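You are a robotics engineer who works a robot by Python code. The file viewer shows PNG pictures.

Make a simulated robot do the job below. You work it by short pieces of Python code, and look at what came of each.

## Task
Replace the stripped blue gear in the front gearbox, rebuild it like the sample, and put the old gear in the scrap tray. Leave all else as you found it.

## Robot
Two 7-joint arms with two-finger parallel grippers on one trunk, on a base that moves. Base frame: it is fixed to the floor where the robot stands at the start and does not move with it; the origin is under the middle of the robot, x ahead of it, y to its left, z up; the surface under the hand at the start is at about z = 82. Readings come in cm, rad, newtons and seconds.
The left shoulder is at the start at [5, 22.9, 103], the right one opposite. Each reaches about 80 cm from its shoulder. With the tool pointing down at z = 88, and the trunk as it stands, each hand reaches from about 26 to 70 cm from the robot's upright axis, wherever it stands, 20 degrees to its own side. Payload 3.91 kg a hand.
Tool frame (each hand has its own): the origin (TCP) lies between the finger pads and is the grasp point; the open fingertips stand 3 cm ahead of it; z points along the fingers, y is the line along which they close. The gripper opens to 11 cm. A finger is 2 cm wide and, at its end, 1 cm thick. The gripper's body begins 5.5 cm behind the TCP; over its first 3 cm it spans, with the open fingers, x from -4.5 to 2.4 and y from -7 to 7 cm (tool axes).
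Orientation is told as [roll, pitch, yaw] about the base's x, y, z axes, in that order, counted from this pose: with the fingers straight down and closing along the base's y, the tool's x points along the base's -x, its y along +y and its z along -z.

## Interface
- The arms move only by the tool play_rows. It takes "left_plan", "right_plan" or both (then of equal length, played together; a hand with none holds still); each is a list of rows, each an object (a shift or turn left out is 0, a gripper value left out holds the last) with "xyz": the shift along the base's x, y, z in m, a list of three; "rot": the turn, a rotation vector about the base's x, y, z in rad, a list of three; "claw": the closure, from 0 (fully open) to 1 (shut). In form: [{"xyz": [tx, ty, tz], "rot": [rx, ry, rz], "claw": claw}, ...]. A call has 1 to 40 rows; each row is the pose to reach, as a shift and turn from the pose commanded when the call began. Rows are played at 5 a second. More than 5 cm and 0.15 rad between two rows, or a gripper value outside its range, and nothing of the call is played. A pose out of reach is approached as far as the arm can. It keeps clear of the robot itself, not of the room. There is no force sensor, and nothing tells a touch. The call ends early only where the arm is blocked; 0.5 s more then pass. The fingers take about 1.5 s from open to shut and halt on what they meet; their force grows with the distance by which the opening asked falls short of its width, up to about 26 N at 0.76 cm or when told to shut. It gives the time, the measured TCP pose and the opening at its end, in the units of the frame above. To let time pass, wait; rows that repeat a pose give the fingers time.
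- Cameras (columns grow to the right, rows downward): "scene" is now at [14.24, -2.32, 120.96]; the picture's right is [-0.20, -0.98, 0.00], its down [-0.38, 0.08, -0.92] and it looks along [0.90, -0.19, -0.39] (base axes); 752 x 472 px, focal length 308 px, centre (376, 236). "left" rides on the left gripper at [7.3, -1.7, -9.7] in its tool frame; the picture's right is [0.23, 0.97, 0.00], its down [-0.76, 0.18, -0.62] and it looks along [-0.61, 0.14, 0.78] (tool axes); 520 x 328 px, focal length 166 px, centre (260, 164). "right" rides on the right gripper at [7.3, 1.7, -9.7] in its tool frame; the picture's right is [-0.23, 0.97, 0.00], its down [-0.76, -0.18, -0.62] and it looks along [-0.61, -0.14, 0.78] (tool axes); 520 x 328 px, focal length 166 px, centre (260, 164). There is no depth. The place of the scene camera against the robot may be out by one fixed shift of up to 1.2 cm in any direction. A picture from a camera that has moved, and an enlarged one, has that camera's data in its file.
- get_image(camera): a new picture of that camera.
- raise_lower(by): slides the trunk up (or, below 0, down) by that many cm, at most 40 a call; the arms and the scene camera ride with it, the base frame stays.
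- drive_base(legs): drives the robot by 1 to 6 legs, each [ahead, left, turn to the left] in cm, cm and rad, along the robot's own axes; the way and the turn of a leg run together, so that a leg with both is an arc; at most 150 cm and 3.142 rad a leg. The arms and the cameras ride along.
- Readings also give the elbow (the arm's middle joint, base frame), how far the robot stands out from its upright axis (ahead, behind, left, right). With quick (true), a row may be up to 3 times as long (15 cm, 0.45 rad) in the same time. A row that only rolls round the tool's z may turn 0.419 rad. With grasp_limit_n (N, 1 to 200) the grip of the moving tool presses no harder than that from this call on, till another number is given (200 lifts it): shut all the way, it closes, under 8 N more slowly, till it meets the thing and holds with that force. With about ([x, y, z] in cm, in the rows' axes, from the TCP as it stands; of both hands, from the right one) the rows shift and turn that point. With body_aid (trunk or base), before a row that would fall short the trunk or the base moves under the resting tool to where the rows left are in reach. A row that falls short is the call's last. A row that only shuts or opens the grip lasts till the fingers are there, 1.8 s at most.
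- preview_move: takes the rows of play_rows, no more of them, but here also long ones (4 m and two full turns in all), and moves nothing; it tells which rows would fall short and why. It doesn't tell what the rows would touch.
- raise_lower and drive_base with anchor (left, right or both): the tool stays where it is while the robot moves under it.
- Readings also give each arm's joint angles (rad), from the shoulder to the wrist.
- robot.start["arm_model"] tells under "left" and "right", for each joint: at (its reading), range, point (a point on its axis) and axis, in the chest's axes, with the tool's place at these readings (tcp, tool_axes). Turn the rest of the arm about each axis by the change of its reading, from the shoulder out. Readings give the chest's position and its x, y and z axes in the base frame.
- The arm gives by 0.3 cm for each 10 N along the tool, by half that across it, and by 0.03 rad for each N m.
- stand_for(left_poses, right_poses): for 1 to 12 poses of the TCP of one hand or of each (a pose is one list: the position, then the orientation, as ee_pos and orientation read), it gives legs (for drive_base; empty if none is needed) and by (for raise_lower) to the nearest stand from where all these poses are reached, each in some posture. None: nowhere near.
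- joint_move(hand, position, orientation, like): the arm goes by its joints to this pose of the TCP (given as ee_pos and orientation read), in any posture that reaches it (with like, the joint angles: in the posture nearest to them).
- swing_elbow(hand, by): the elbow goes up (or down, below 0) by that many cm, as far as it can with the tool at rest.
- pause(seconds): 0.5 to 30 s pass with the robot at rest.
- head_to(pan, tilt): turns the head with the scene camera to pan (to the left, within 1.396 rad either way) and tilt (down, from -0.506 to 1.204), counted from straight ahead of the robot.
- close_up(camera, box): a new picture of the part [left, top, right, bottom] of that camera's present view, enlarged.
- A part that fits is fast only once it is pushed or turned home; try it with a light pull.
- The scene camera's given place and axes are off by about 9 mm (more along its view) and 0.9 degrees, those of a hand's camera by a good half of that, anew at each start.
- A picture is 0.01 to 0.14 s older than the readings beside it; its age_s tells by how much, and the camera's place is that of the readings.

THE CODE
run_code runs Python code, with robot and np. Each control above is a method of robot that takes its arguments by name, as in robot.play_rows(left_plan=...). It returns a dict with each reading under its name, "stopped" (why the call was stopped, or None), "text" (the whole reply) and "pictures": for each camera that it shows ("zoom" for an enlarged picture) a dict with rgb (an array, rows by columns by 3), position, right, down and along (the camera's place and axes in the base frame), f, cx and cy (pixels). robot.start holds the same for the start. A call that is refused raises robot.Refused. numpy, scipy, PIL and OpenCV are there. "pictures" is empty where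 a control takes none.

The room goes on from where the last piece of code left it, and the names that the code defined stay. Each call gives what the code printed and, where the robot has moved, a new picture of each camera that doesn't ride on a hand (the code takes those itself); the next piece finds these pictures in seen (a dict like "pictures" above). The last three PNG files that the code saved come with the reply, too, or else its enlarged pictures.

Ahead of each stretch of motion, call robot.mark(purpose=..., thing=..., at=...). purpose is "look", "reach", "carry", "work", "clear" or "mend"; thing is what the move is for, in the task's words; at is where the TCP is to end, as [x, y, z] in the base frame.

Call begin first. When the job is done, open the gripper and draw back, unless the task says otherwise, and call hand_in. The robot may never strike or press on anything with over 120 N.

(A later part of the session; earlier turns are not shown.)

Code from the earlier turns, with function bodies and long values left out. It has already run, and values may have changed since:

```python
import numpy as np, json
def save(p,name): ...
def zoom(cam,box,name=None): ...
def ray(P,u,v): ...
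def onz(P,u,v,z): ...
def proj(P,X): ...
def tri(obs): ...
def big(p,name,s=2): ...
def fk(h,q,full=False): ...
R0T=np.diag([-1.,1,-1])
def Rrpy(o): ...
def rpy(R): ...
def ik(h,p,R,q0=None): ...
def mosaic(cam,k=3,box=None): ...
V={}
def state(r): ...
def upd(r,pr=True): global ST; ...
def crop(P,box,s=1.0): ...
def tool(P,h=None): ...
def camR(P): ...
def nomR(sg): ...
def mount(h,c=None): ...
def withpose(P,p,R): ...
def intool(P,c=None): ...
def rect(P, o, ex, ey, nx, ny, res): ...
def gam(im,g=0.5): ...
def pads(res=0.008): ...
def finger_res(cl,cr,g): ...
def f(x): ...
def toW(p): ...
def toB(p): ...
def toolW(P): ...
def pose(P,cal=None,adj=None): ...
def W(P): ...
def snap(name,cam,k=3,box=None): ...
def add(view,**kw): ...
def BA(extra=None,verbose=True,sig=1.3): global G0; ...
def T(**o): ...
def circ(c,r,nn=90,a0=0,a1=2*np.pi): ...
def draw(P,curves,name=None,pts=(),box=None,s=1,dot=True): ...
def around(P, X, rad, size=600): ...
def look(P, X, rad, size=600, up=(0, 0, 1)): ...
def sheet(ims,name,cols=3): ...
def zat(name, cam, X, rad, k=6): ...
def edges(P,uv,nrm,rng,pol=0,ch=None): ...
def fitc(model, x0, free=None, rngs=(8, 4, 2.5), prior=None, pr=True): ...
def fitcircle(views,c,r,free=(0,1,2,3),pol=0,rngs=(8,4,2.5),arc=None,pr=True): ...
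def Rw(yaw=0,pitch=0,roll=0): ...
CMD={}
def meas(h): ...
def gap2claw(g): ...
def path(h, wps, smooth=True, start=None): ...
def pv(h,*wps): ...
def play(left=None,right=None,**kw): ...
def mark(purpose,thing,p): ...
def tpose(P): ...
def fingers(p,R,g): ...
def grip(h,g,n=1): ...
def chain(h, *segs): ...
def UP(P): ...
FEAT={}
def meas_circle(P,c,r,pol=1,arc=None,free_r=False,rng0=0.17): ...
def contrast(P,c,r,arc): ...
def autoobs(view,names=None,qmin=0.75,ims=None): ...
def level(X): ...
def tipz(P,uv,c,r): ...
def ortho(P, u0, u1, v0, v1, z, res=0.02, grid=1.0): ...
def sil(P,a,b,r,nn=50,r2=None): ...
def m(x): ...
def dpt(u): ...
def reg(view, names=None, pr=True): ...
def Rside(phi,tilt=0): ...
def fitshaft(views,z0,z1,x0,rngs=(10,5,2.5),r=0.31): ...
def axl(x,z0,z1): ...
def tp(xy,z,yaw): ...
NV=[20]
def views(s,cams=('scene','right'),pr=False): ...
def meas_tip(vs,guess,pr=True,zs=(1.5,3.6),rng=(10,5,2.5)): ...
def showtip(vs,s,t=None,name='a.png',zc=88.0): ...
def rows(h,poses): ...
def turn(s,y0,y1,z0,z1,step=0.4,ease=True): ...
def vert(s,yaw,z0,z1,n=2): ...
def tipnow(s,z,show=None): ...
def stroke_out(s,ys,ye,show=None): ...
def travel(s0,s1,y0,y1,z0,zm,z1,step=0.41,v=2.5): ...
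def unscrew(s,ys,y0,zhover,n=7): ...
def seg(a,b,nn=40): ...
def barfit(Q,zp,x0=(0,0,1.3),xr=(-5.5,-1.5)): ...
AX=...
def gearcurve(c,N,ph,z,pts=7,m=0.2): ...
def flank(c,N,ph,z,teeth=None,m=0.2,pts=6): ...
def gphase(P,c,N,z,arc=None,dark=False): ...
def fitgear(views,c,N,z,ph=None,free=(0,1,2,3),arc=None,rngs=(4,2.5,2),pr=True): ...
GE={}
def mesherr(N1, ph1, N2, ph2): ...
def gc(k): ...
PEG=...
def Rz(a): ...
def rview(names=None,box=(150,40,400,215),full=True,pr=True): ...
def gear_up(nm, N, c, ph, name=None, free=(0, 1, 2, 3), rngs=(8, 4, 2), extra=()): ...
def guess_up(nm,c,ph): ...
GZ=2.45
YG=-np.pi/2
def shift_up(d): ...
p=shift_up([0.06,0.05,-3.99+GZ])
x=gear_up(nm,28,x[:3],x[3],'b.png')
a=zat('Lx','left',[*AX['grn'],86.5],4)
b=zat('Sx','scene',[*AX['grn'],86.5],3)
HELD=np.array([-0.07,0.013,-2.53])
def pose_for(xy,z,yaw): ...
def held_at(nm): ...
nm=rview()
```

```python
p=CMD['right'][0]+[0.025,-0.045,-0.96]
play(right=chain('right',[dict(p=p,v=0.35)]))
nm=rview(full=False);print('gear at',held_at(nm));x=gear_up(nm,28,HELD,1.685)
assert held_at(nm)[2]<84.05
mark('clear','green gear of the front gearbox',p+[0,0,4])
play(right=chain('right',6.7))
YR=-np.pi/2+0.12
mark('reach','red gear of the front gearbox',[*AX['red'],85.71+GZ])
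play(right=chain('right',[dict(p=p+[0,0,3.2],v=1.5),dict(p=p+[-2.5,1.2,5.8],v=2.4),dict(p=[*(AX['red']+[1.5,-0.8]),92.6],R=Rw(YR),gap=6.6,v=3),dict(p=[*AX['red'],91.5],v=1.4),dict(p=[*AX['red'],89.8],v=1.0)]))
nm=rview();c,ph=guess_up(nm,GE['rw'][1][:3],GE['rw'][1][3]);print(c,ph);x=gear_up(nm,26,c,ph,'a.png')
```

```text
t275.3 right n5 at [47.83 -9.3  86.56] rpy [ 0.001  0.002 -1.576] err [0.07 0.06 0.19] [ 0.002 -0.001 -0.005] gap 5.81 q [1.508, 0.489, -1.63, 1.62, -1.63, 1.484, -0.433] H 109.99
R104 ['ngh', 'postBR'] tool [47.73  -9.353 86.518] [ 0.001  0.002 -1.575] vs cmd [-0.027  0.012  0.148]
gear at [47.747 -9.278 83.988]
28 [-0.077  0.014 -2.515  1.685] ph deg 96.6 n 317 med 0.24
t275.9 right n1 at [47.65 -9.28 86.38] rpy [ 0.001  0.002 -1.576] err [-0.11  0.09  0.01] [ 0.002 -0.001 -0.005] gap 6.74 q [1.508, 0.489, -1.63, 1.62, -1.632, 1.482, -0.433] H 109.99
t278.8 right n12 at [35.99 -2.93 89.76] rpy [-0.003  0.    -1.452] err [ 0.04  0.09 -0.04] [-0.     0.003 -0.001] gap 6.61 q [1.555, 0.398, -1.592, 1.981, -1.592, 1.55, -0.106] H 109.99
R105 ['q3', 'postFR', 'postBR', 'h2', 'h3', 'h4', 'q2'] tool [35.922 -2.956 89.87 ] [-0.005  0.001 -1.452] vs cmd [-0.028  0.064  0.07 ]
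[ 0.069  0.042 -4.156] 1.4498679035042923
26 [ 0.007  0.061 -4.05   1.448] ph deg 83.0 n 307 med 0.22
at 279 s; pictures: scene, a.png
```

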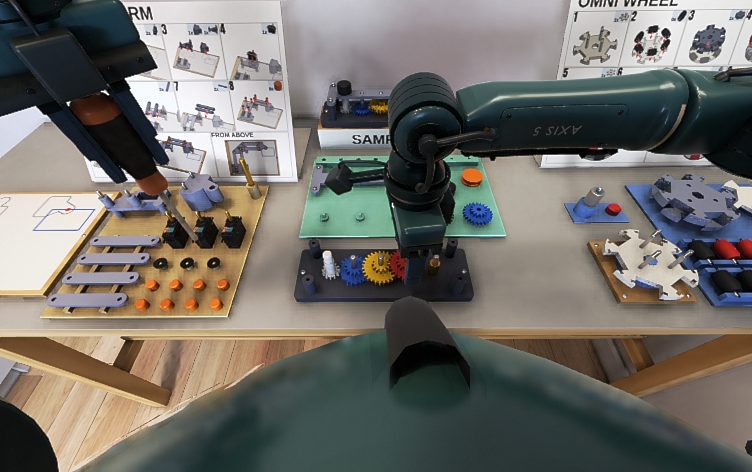

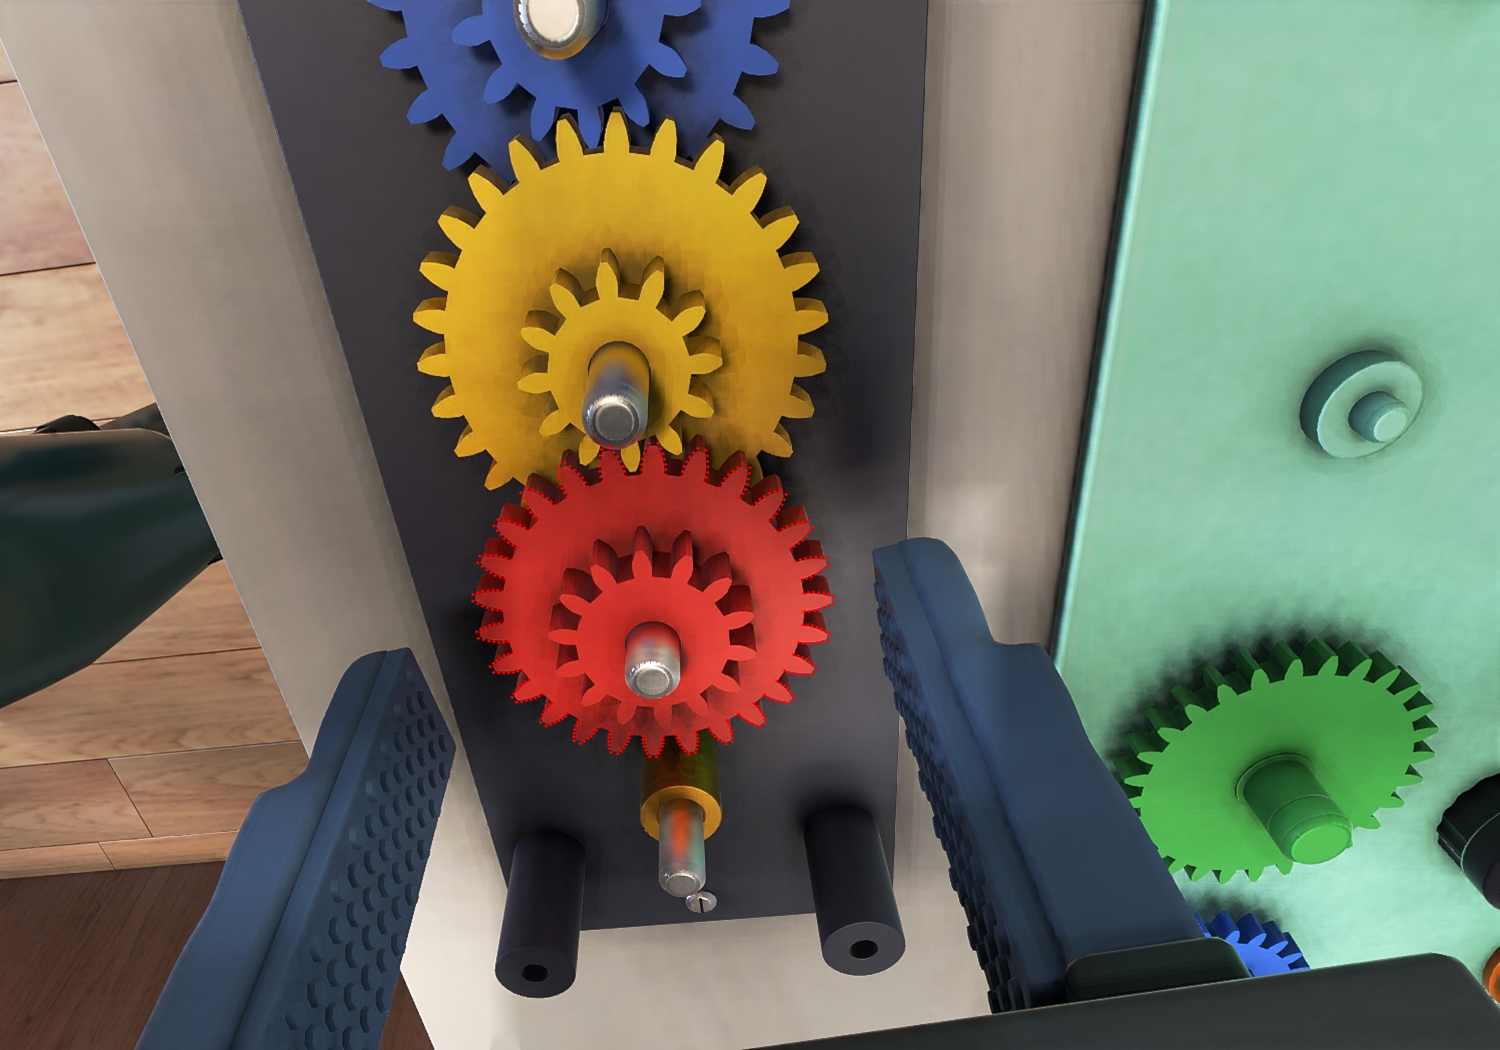

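```python
FEAT.pop('q4')
p=shift_up([0.0,0.055,-4.07+GZ])
play(right=chain('right',[dict(p=p,v=0.7)],4.6))
nm=rview(full=False);x=gear_up(nm,26,[0,0,-GZ],1.448)
HELD=x[:3].copy();PHU=x[3]
mark('carry','red gear of the front gearbox',[*PEG['p3'],86.4])
play(right=chain('right',[dict(p=p+[0,0,1.0],v=0.4),dict(p=p+[0,0,4.2],v=0.9)]))
a=zat('Lx','left',[*AX['red'],86.5],4.5);sheet([look(a,[*AX['red'],86.5],3.5,700)],'b.png')
nm=rview(full=False);x=gear_up(nm,26,HELD,PHU,'a.png')
```

```text
t280.5 right n6 at [36.   -2.97 88.18] rpy [-0.003  0.001 -1.45 ] err [-0.01  0.04  0.  ] [0.001 0.003 0.001] gap 5.45 q [1.531, 0.4, -1.63, 1.974, -1.632, 1.515, -0.113] H 110.34
R106 ['q3', 'postBR'] tool [36.041 -3.063 88.312] [-0.004  0.001 -1.451] vs cmd [ 0.036 -0.049  0.132]
26 [-0.143  0.017 -2.496  1.452] ph deg 83.2 n 295 med 0.22
t282.6 right n9 at [36.01 -3.03 92.44] rpy [-0.003  0.001 -1.45 ] err [ 0.01 -0.02  0.06] [0.001 0.003 0.001] gap 5.43 q [1.597, 0.401, -1.562, 1.983, -1.538, 1.578, -0.11] H 110.34
R107 ['q3', 'ngh', 'postFR', 'postBR'] tool [35.968 -3.07  92.466] [-0.004  0.    -1.451] vs cmd [-0.036 -0.057  0.086]
26 [-0.141  0.017 -2.5    1.452] ph deg 83.2 n 296 med 0.24
at 283 s; pictures: scene, b.png, a.png
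```

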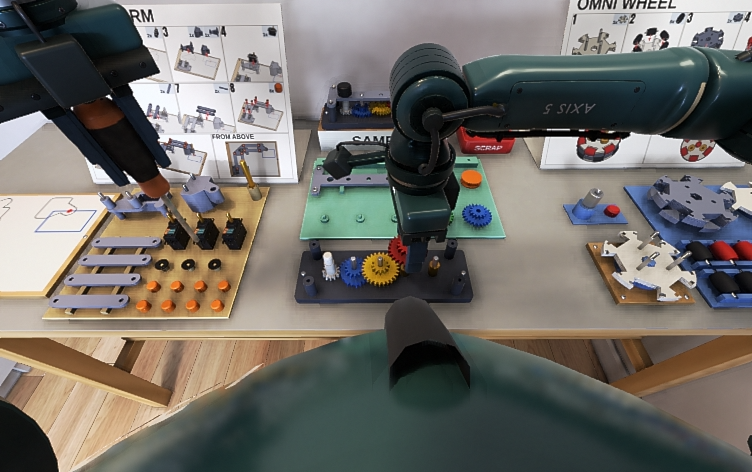

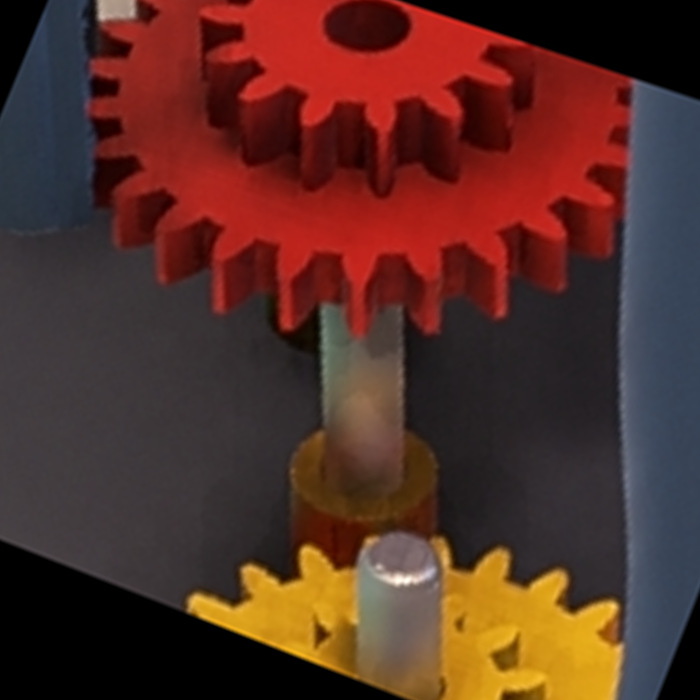

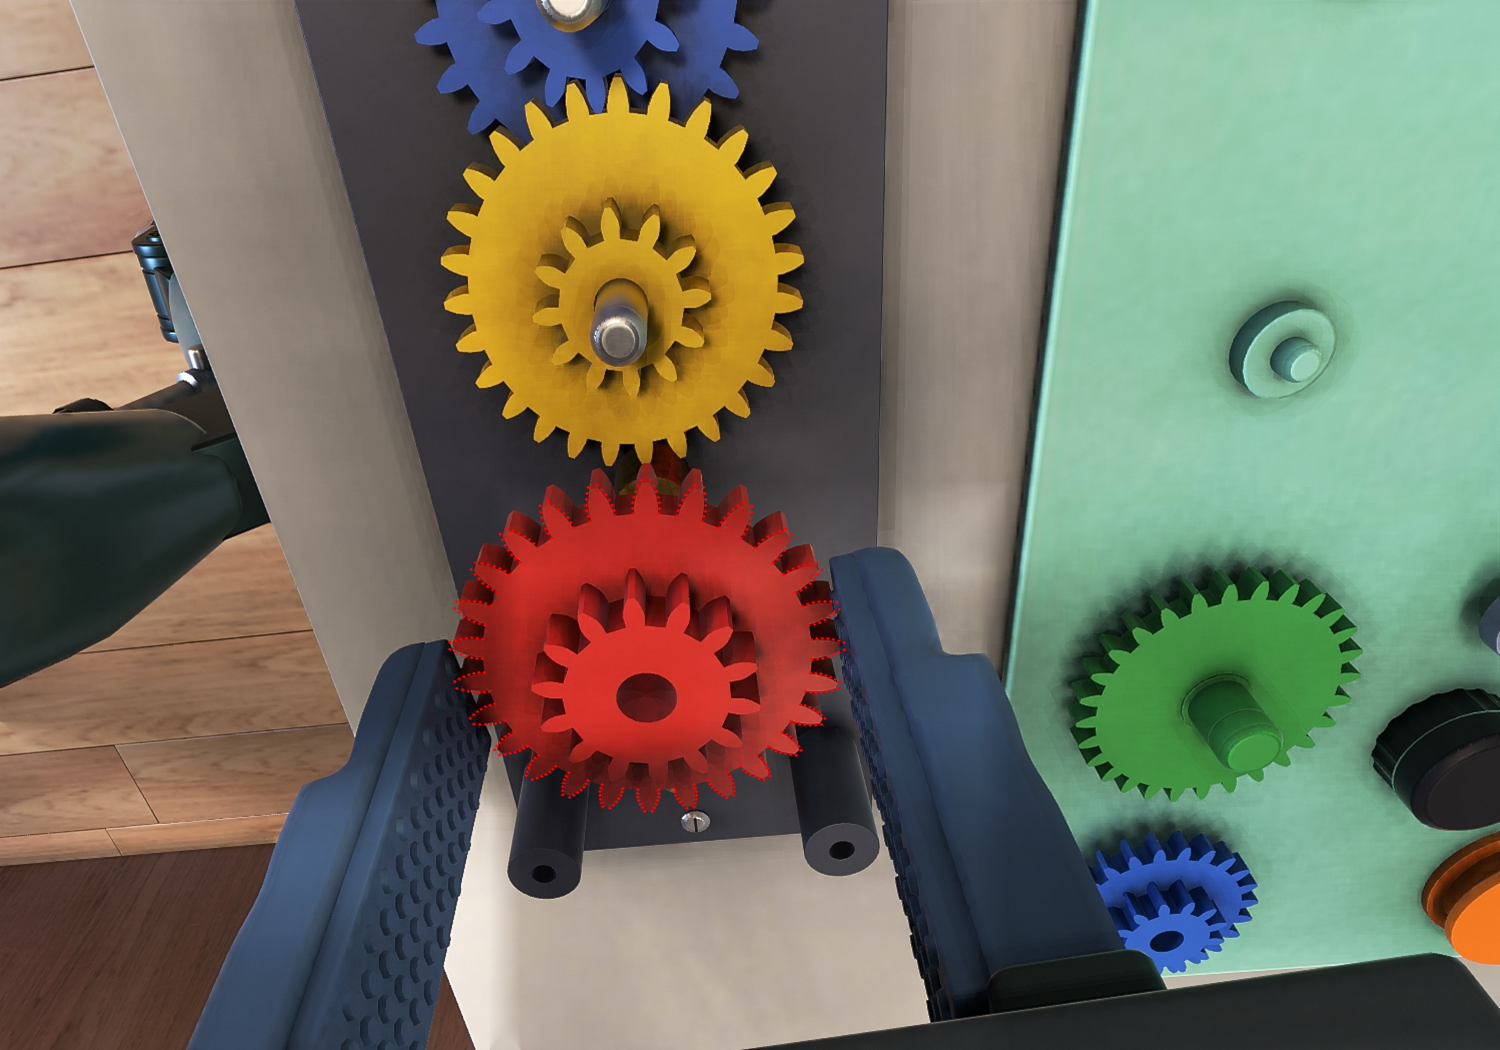

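```python
def to_peg(src,peg,yaw):
    play(right=chain('right',[dict(**pose_for(src+(PEG[peg]-src)*0.17,90.2,yaw),v=1.5),dict(**pose_for(src+(PEG[peg]-src)*0.82,89.3,yaw),v=2.5),dict(**pose_for(PEG[peg],87,yaw),v=2),dict(**pose_for(PEG[peg],84.8,yaw),v=1.0)]))
def where(N,phw,show=None,box=(300,170,500,300)):
    nm=rview();a=held_at(nm);sn='S'+nm[1:];snap(sn,'scene',6,list(box));autoobs(sn);reg(sn,pr=False)
    g=fitgear([sn,nm],a[:2],N,a[2],ph=phw,pr=False);print('held by hand cam',a,'with scene',g)
    if show: draw(W(sn),[gearcurve(g[:2],N,g[3],g[2])],show)
    return g,a,nm
to_peg(AX['red'],'p3',YR)
g,a,nm=where(26,0.0,'a.png');print(PEG['p3'])
```

```text
t285.2 right n11 at [47.58 -2.05 87.26] rpy [ 0.003  0.    -1.452] err [-0.18  0.14 -0.04] [ 0.    -0.003 -0.001] gap 5.43 q [1.508, 0.281, -1.616, 1.491, -1.628, 1.503, -0.478] H 110.34
R108 ['h1', 'h2', 'H4', 'H5', 'postFR'] tool [47.74  -2.182 87.296] [ 0.003  0.001 -1.451] vs cmd [-0.02   0.002 -0.   ]
held by hand cam [47.746 -2.035 84.8  ] with scene [47.737 -2.097 84.699  0.001]
[47.76 -2.04]
at 285 s; pictures: scene, a.png
```

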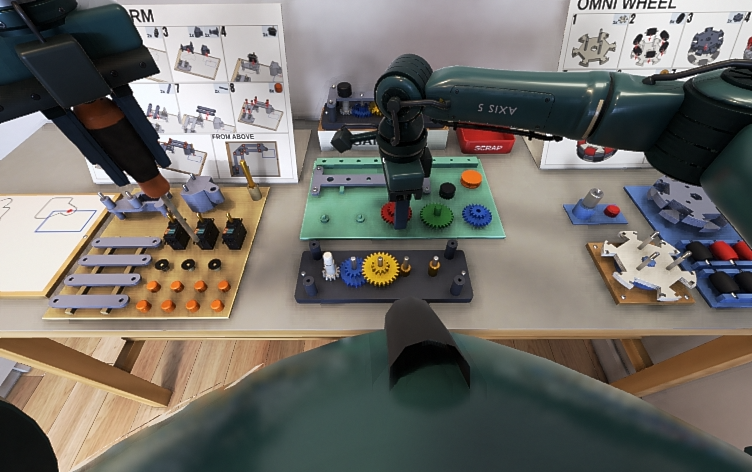

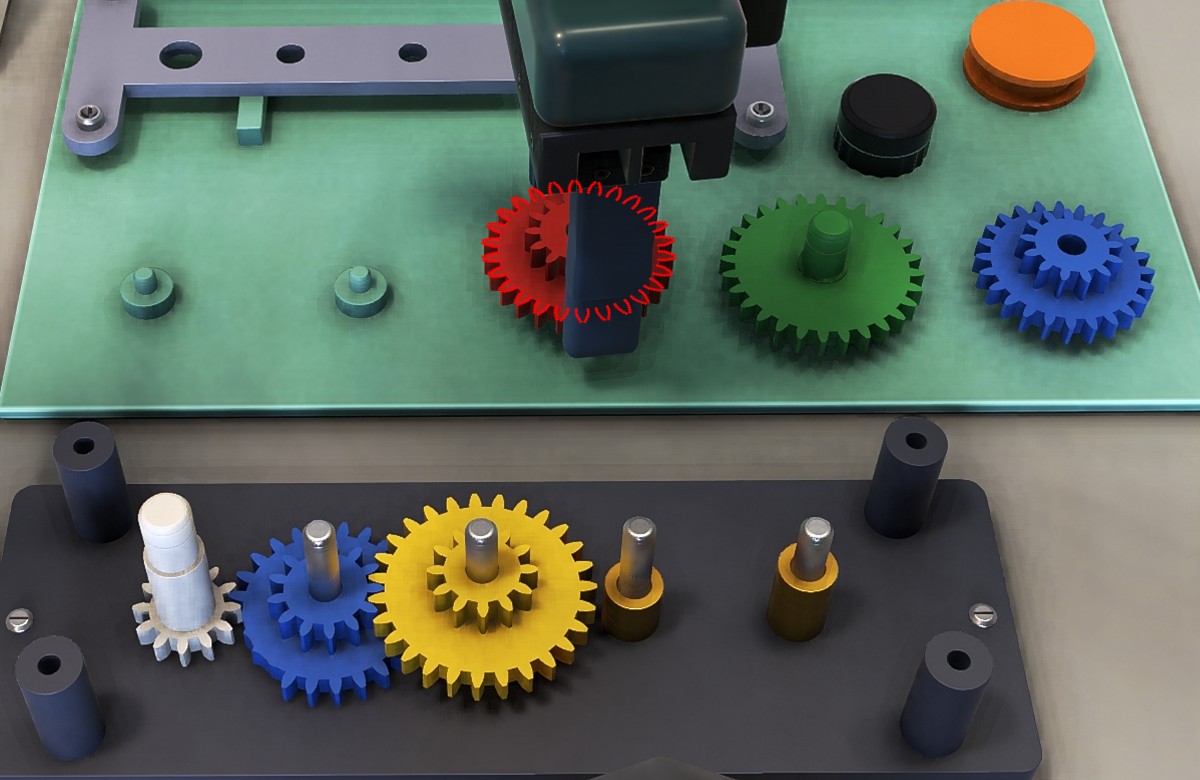

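```python
BIAS=np.array([0.057,0.012,-0.1])   # one-camera outline fit reads this much too near
def set_on_peg(peg,g,N,gap):
    p=CMD['right'][0]+[*(PEG[peg]-g[:2]),83.87-g[2]]
    play(right=chain('right',[dict(p=p,v=0.35)]))
    nm=rview(full=False);x=gear_up(nm,N,HELD,PHU);z=held_at(nm)[2]-0.1;print('seated z',z)
    assert z<84.02
    return p
p=set_on_peg('p3',g,26,6.3)
mark('clear','red gear of the front gearbox',p+[0,0,4])
play(right=chain('right',6.3));FEAT.pop('q3')
YY=-np.pi/2+0.056
def over_axle(p,k,yaw,gap,ztop):
    d=np.r_[AX[k]-p[:2],0]
    play(right=chain('right',[dict(p=p+[0,0,3.2],v=1.5),dict(p=p+d*0.2+[0,0,5.8],v=2.4),dict(p=[*(p+d*0.87)[:2],92.4],R=Rw(yaw),gap=gap,v=3),dict(p=[*AX[k],91.2],v=1.6),dict(p=[*AX[k],ztop+4.1],v=1.2)]))
mark('reach','yellow gear of the front gearbox',[*AX['yel'],84.91+GZ])
over_axle(p,'yel',YY,6.8,84.91)
nm=rview();c,ph=guess_up(nm,GE['yw'][1][:3],GE['yw'][1][3]);print(c,ph);x=gear_up(nm,27,c,ph,'a.png')
```

```text
t286.4 right n5 at [47.81 -2.06 86.49] rpy [ 0.003  0.    -1.452] err [0.03 0.07 0.02] [ 0.    -0.003 -0.001] gap 5.43 q [1.496, 0.278, -1.623, 1.484, -1.639, 1.491, -0.48] H 110.34
R109 [] tool [47.823 -2.083 86.451] [ 0.004  0.    -1.451] vs cmd [ 0.039  0.043 -0.016]
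26 [-0.13   0.013 -2.521  1.452] ph deg 83.2 n 303 med 0.24
seated z 83.85517862991449
t286.9 right n1 at [47.81 -2.08 86.48] rpy [ 0.003  0.    -1.452] err [0.03 0.04 0.01] [ 0.    -0.003 -0.001] gap 6.32 q [1.496, 0.278, -1.623, 1.484, -1.639, 1.491, -0.48] H 110.34
t289.6 right n12 at [35.97  0.84 89.01] rpy [ 0.    -0.001 -1.515] err [0.01 0.06 0.  ] [-0.001 -0.    -0.   ] gap 6.83 q [1.546, 0.272, -1.62, 1.888, -1.609, 1.525, -0.01] H 110.29
R110 ['q2', 'h1', 'h2', 'h3', 'h4'] tool [35.991  0.809 89.045] [-0.     0.    -1.514] vs cmd [0.031 0.025 0.035]
[ 0.024 -0.027 -4.135] 1.569894172422085
27 [-0.076  0.02  -4.077  1.575] ph deg 90.3 n 308 med 0.03
at 290 s; pictures: scene, a.png
```

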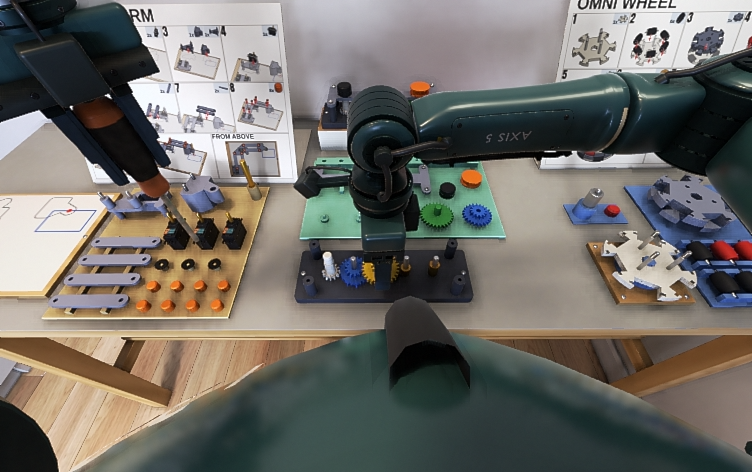

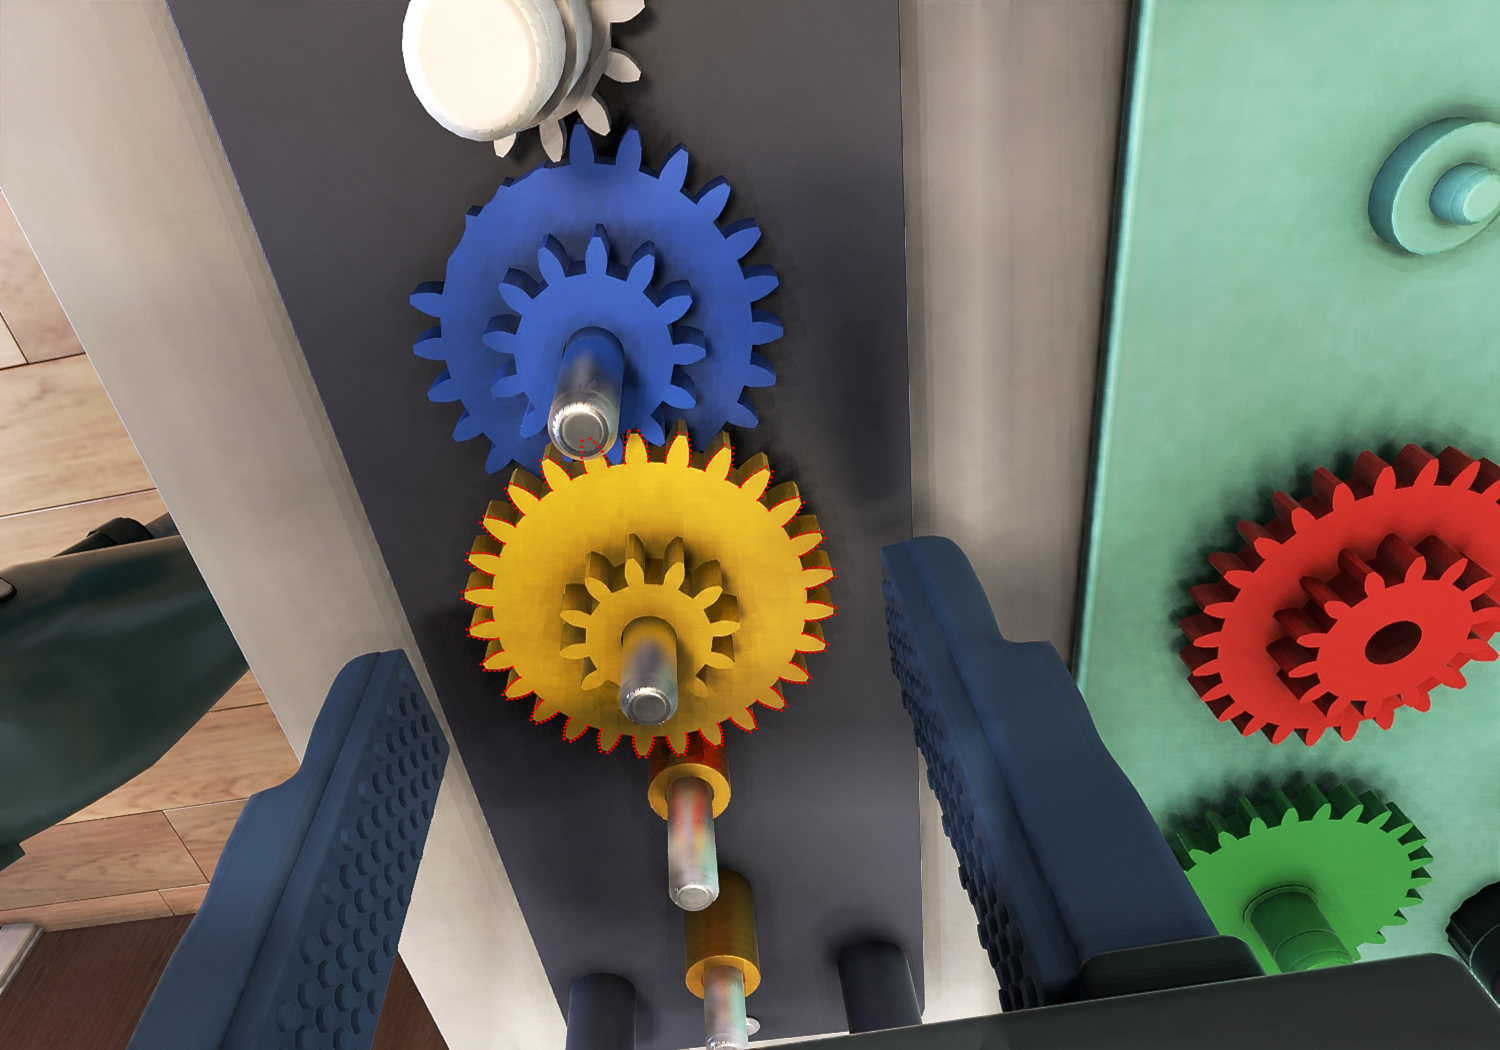

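```python
p=shift_up([0.03,0.015,-4.12+GZ])
play(right=chain('right',[dict(p=p,v=0.7)],4.8))
nm=rview(full=False);x=gear_up(nm,27,[0,0,-GZ],1.575)
HELD=x[:3]+BIAS;PHU=x[3]
mark('carry','yellow gear of the front gearbox',[*PEG['p2'],86.4])
play(right=chain('right',[dict(p=p+[0,0,1.0],v=0.4),dict(p=p+[0,0,5.0],v=0.9)]))
nm=rview(full=False);x=gear_up(nm,27,HELD,PHU,'b.png')
a=zat('Lx','left',[*AX['yel'],86.5],4.5);sheet([look(a,[*AX['yel'],86.5],3.5,700)],'c.png')
```

```text
t291.7 right n6 at [36.07  0.99 87.31] rpy [-0.002  0.001 -1.515] err [ 0.09  0.24 -0.03] [ 0.001  0.002 -0.   ] gap 5.66 q [1.518, 0.267, -1.646, 1.881, -1.644, 1.501, -0.01] H 110.13
R111 [] tool [36.067  0.897 87.358] [-0.002  0.001 -1.514] vs cmd [0.091 0.142 0.018]
27 [ 0.032  0.01  -2.383  1.577] ph deg 90.3 n 302 med 0.04
t293.8 right n9 at [35.98  0.83 92.42] rpy [-0.002 -0.001 -1.515] err [0.01 0.07 0.08] [-0.001  0.002 -0.   ] gap 5.66 q [1.597, 0.274, -1.562, 1.89, -1.541, 1.576, -0.012] H 110.13
R112 ['q2', 'postFR', 'postBR'] tool [36.005  0.822 92.43 ] [-0.002  0.    -1.514] vs cmd [0.028 0.067 0.09 ]
27 [ 0.037  0.008 -2.391  1.577] ph deg 90.3 n 307 med 0.02
at 294 s; pictures: scene, b.png, c.png
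```

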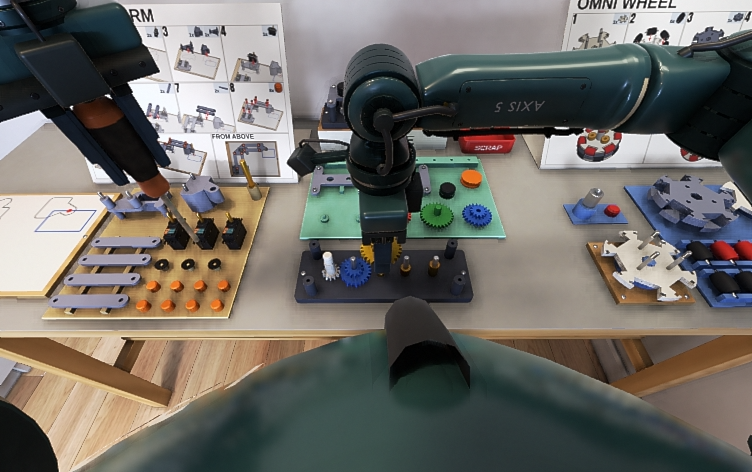

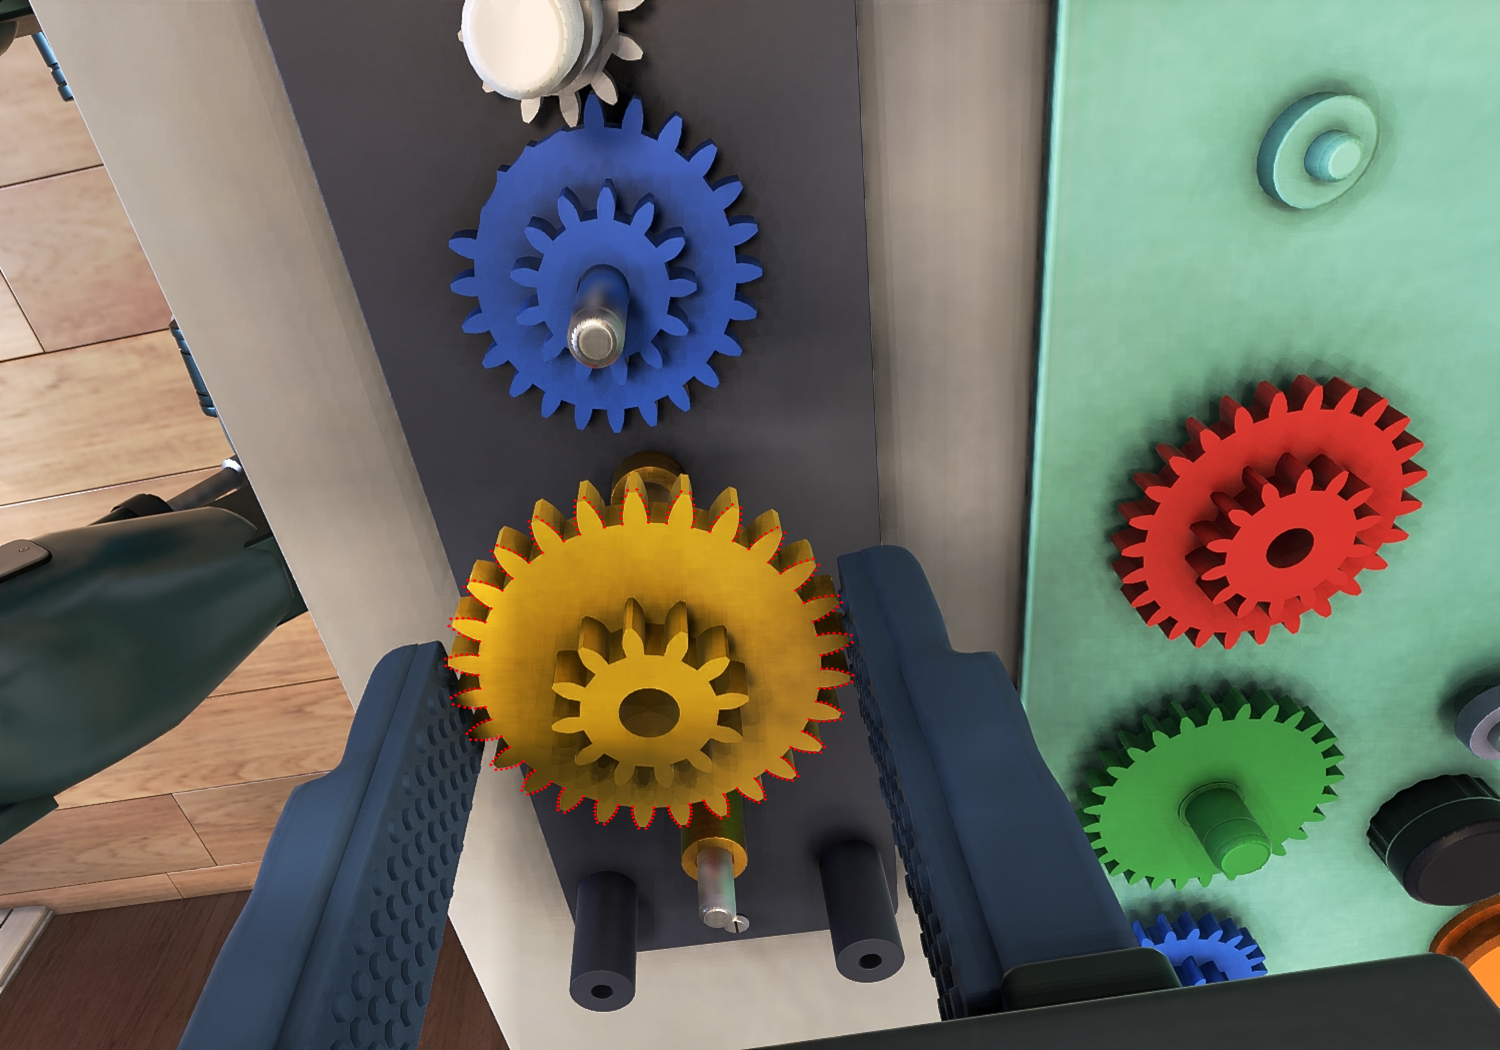

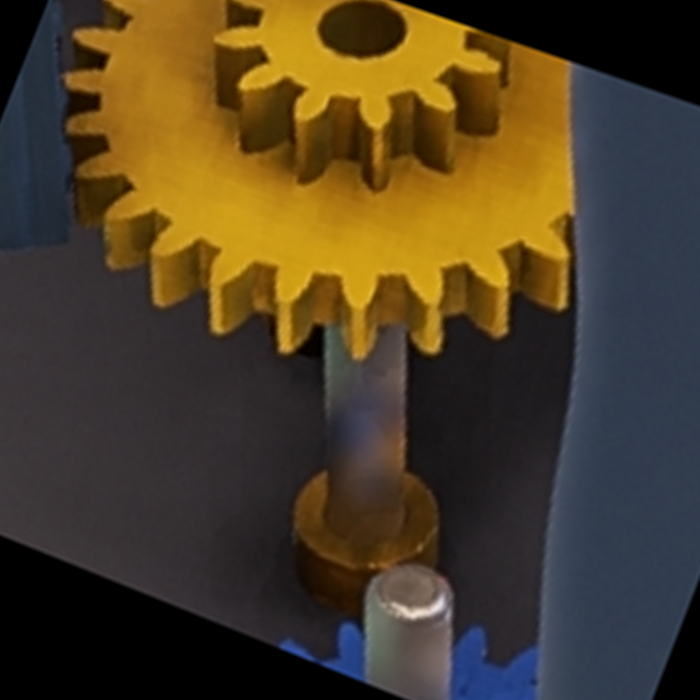

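```python
to_peg(AX['yel'],'p2',YY)
g,a,nm=where(27,0.06,'a.png');print(PEG['p2'])
```

```text
t296.3 right n11 at [47.79  4.41 87.24] rpy [-0.002  0.001 -1.515] err [ 0.05 -0.04 -0.04] [ 0.001  0.002 -0.   ] gap 5.66 q [1.511, 0.073, -1.62, 1.304, -1.611, 1.503, -0.394] H 110.13
R113 ['H2', 'H3', 'H4', 'H5', 'postBL'] tool [47.793  4.52  87.306] [-0.002  0.002 -1.513] vs cmd [0.049 0.068 0.023]
held by hand cam [47.814  4.437 84.823] with scene [47.786  4.437 84.835  0.064]
[47.77   4.365]
at 296 s; pictures: scene, a.png
```

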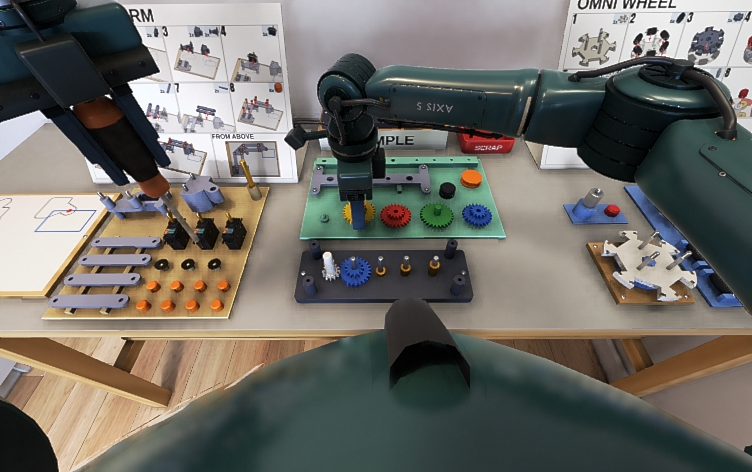

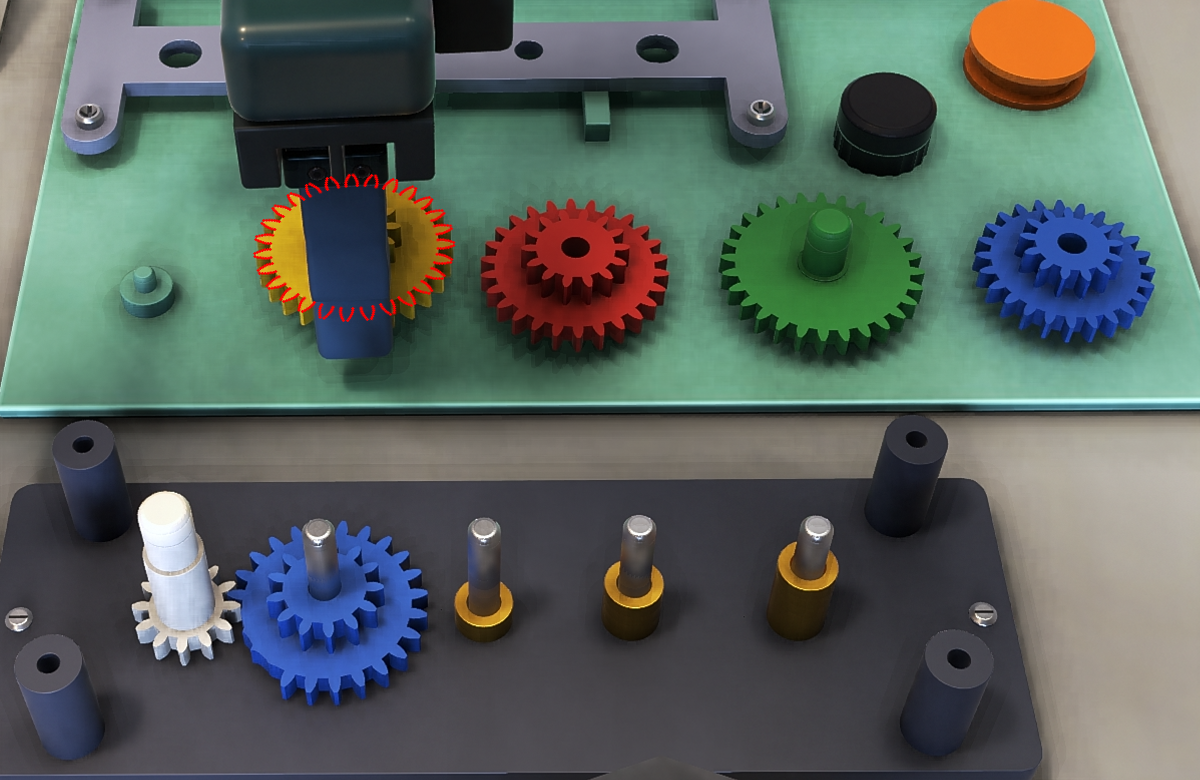

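```python
def set_on_peg(peg,g,N):
    p=CMD['right'][0]+[*(PEG[peg]-g[:2]),83.87-g[2]]
    play(right=chain('right',[dict(p=p,v=0.35)]))
    nm=rview(full=False);x=gear_up(nm,N,HELD,PHU);z=held_at(nm)[2];print('seated z',z)
    assert z<84.04
    return p
p=set_on_peg('p2',g,27)
mark('clear','yellow gear of the front gearbox',p+[0,0,4])
play(right=chain('right',6.5));FEAT.pop('q2')
mark('reach','stripped blue gear',[*AX['blue'],84.11+GZ])
over_axle(p,'blue',YG,6.2,84.11)
nm=rview();c,ph=guess_up(nm,GE['bw'][1][:3],GE['bw'][1][3]);print(c,ph);x=gear_up(nm,24,c,ph,'a.png')
snap('Sy','scene',6,[440,90,570,180]);Q=W('Sy');save(Q,'b.png')
```

```text
t297.6 right n5 at [47.65  4.42 86.29] rpy [-0.002  0.001 -1.515] err [-0.08  0.04 -0.03] [ 0.001  0.002 -0.   ] gap 5.66 q [1.497, 0.075, -1.63, 1.307, -1.623, 1.489, -0.393] H 110.14
R114 [] tool [47.724  4.35  86.299] [-0.002  0.001 -1.514] vs cmd [-0.004 -0.03  -0.019]
27 [ 0.033  0.009 -2.386  1.577] ph deg 90.3 n 316 med 0.03
seated z 83.81591416981948
t298.1 right n1 at [47.64  4.43 86.28] rpy [-0.002  0.001 -1.515] err [-0.08  0.05 -0.04] [ 0.001  0.002 -0.   ] gap 6.56 q [1.497, 0.075, -1.63, 1.307, -1.623, 1.489, -0.393] H 110.13
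t300.8 right n12 at [35.94  4.74 88.38] rpy [-0.002  0.    -1.573] err [-0.02 -0.05  0.17] [ 0.     0.002 -0.002] gap 6.21 q [1.527, 0.141, -1.623, 1.773, -1.621, 1.522, 0.063] H 110.14
R115 ['postFL', 'q1', 'postBL'] tool [35.983  4.794 88.275] [-0.003 -0.001 -1.571] vs cmd [0.015 0.007 0.065]
[-0.004  0.005 -4.164] 1.6973465806469177
24 [-0.048  0.015 -4.075  1.698] ph deg 97.3 n 222 med 0.22
at 301 s; pictures: scene, a.png, b.png
```

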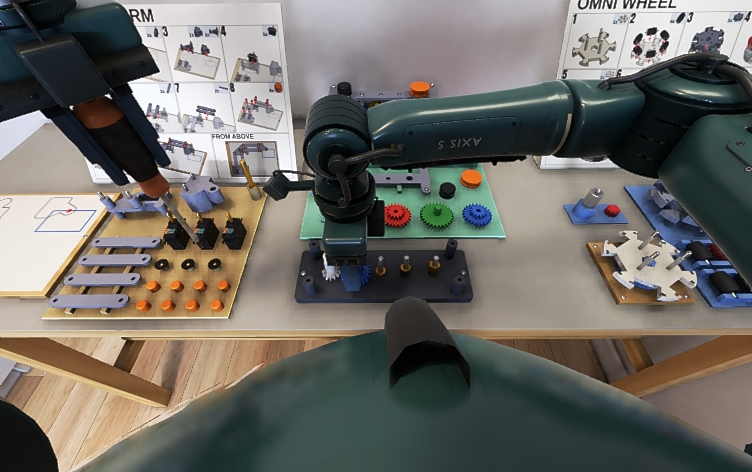

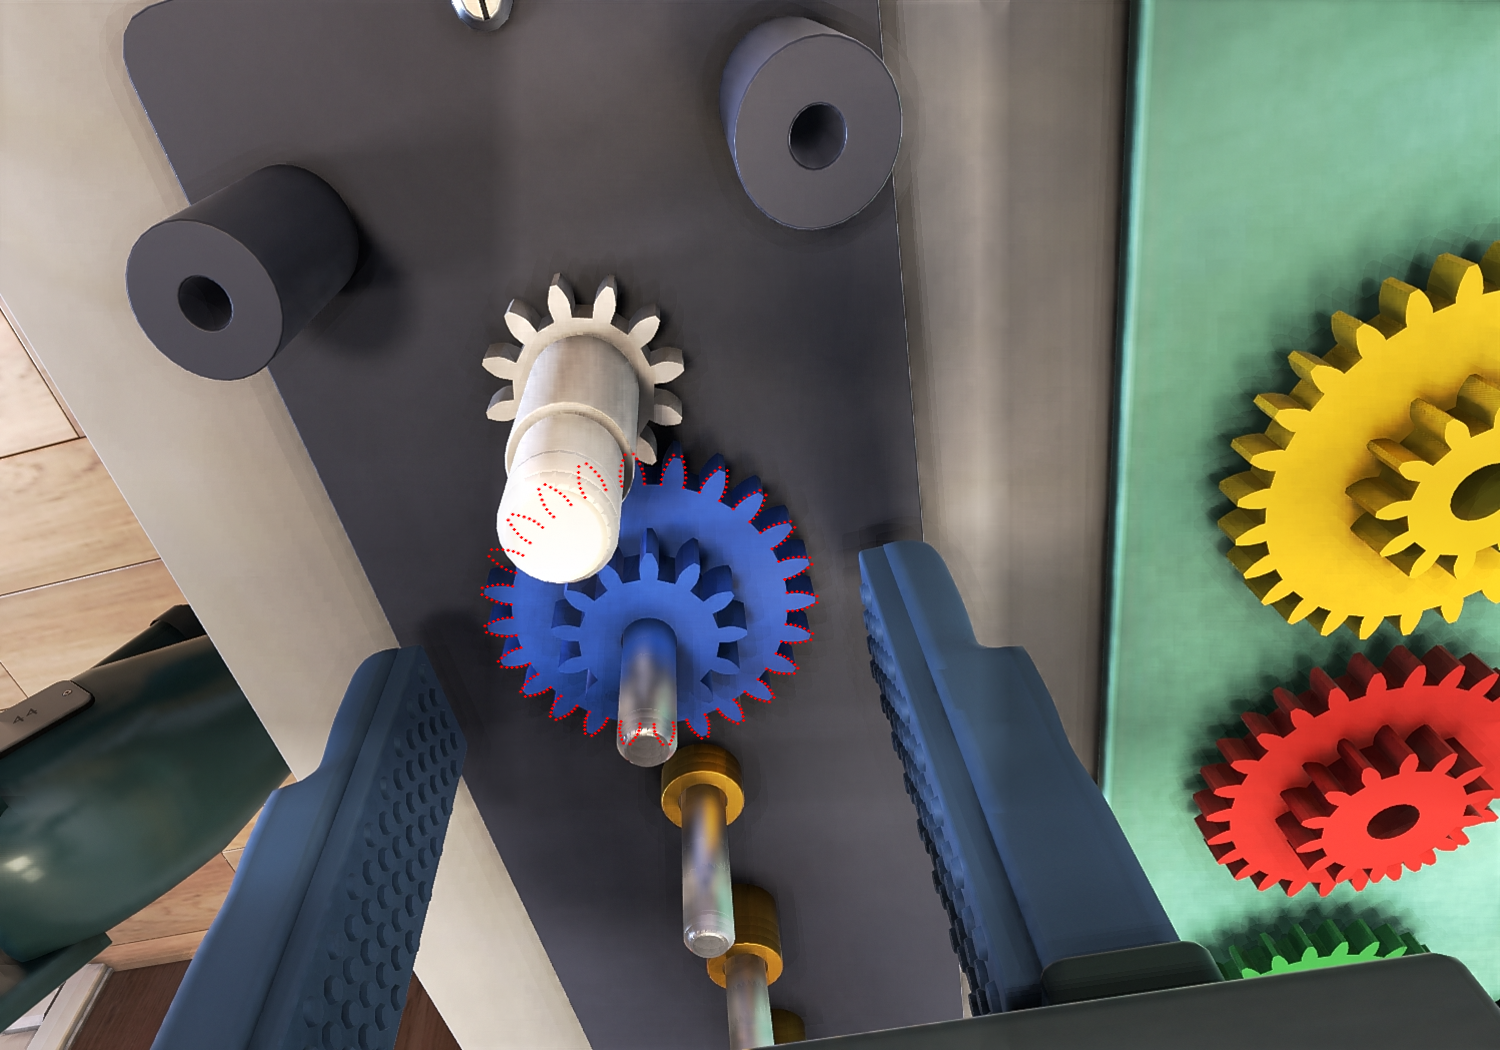

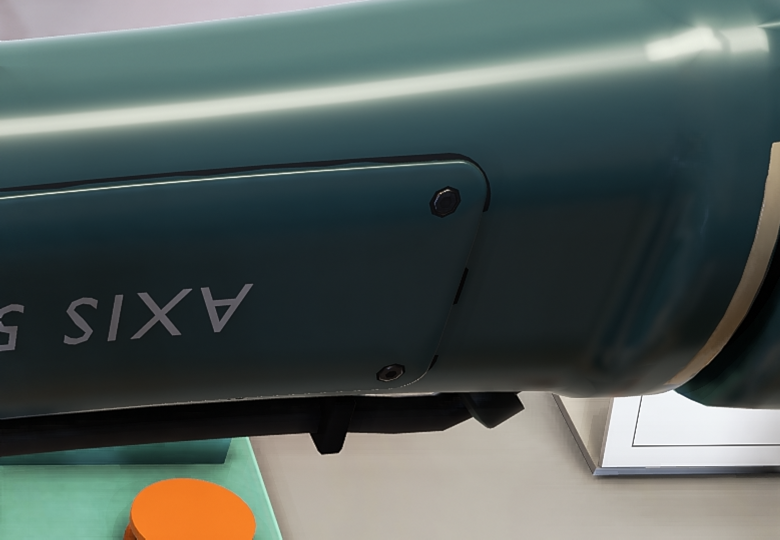

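```python
import inspect
snap('tmp','scene',2.4)
save(V['tmp']['rgb'],'a.png') if False else None
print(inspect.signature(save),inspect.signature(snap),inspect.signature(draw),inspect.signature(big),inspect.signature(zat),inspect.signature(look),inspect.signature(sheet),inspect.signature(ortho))
print(V['tmp'].keys())
H0=np.array([0.057,0.012,-2.5])
def pose_g(c,R): return np.array(c)-(R@R0T)@H0
for yaw,pitch in [(0,-0.4),(-0.6,-0.4),(-np.pi/2,0)]:
    R=Rw(yaw,pitch)
    p=pose_g((71.5,-22.6,84.3),R);print(p)
    pv('right',((35.97,4.79,92.5),Rw(YG)),((55,-10,95),Rw((YG+yaw)/2,pitch/2)),(p+[-1,0,4],R),(p,R))
```

```text
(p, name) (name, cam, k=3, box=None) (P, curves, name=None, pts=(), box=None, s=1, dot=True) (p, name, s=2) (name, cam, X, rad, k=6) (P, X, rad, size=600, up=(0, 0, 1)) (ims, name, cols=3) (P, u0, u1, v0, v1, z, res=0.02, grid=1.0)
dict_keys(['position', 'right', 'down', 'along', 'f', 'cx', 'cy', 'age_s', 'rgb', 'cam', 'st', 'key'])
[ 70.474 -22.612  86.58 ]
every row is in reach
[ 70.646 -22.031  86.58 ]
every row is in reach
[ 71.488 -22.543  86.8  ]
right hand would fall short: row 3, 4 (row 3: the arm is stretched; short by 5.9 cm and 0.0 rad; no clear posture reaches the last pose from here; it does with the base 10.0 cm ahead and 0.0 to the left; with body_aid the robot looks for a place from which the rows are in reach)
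at 301 s; pictures: scene, 1507_zoom.png, 1508_zoom.png, 1509_zoom.png
```

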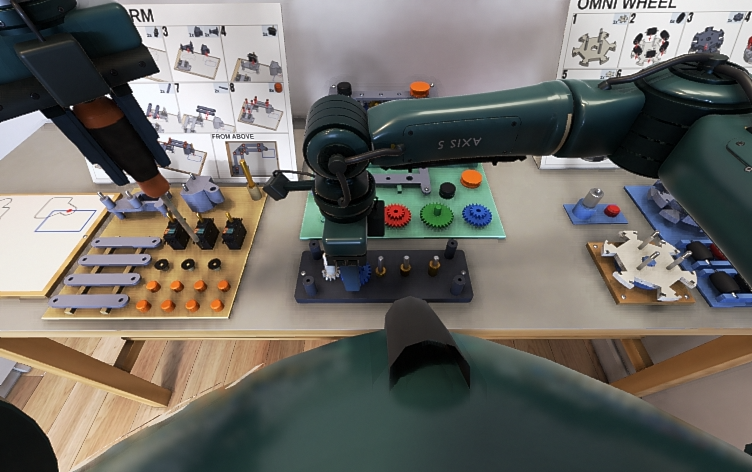

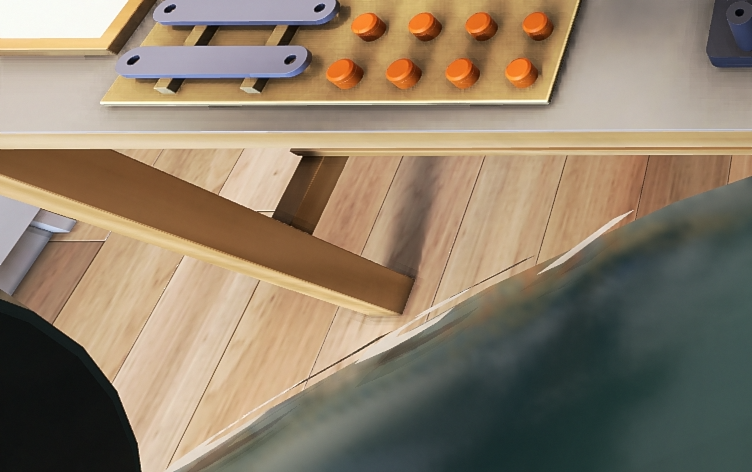

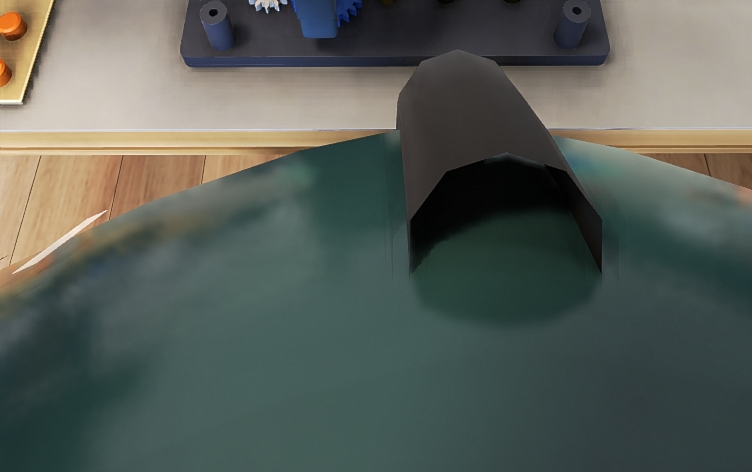

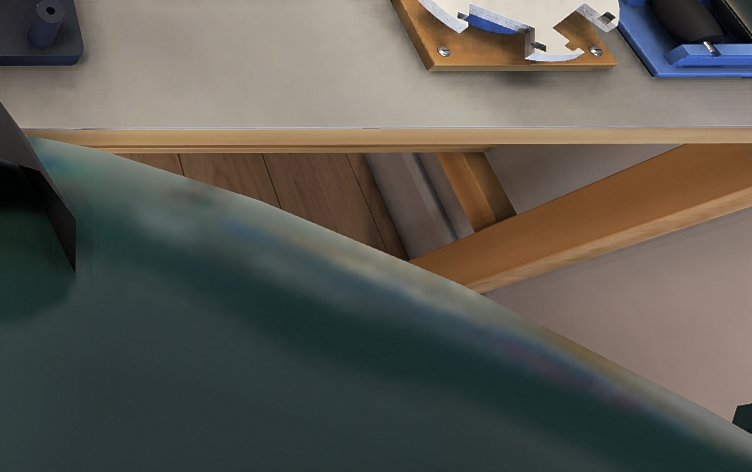

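```python
p=shift_up([0,0.01,-4.12+GZ]);print(p)
mark('reach','stripped blue gear',p)
play(right=chain('right',[dict(p=p,v=0.9)],3.2))
nm=rview(full=False)
x=gear_up(nm,24,[0.0,0.0,-2.4],1.698,'a.png');print(x, x[:3]+BIAS)
```

```text
[35.978  4.787 86.54 ]
t302.1 right n3 at [36.08  4.97 86.53] rpy [ 0.001 -0.002 -1.57 ] err [ 0.1   0.18 -0.01] [-0.002 -0.001  0.001] gap 5.0 q [1.501, 0.138, -1.651, 1.765, -1.656, 1.496, 0.063] H 110.14
R116 ['postFL'] tool [36.032  4.827 86.597] [ 0.001 -0.001 -1.571] vs cmd [0.054 0.04  0.057]
24 [ 0.003  0.016 -2.403  1.7  ] ph deg 97.4 n 202 med 0.24
[ 0.003  0.016 -2.403  1.7  ] [ 0.06   0.028 -2.503]
at 302 s; pictures: scene, a.png
```

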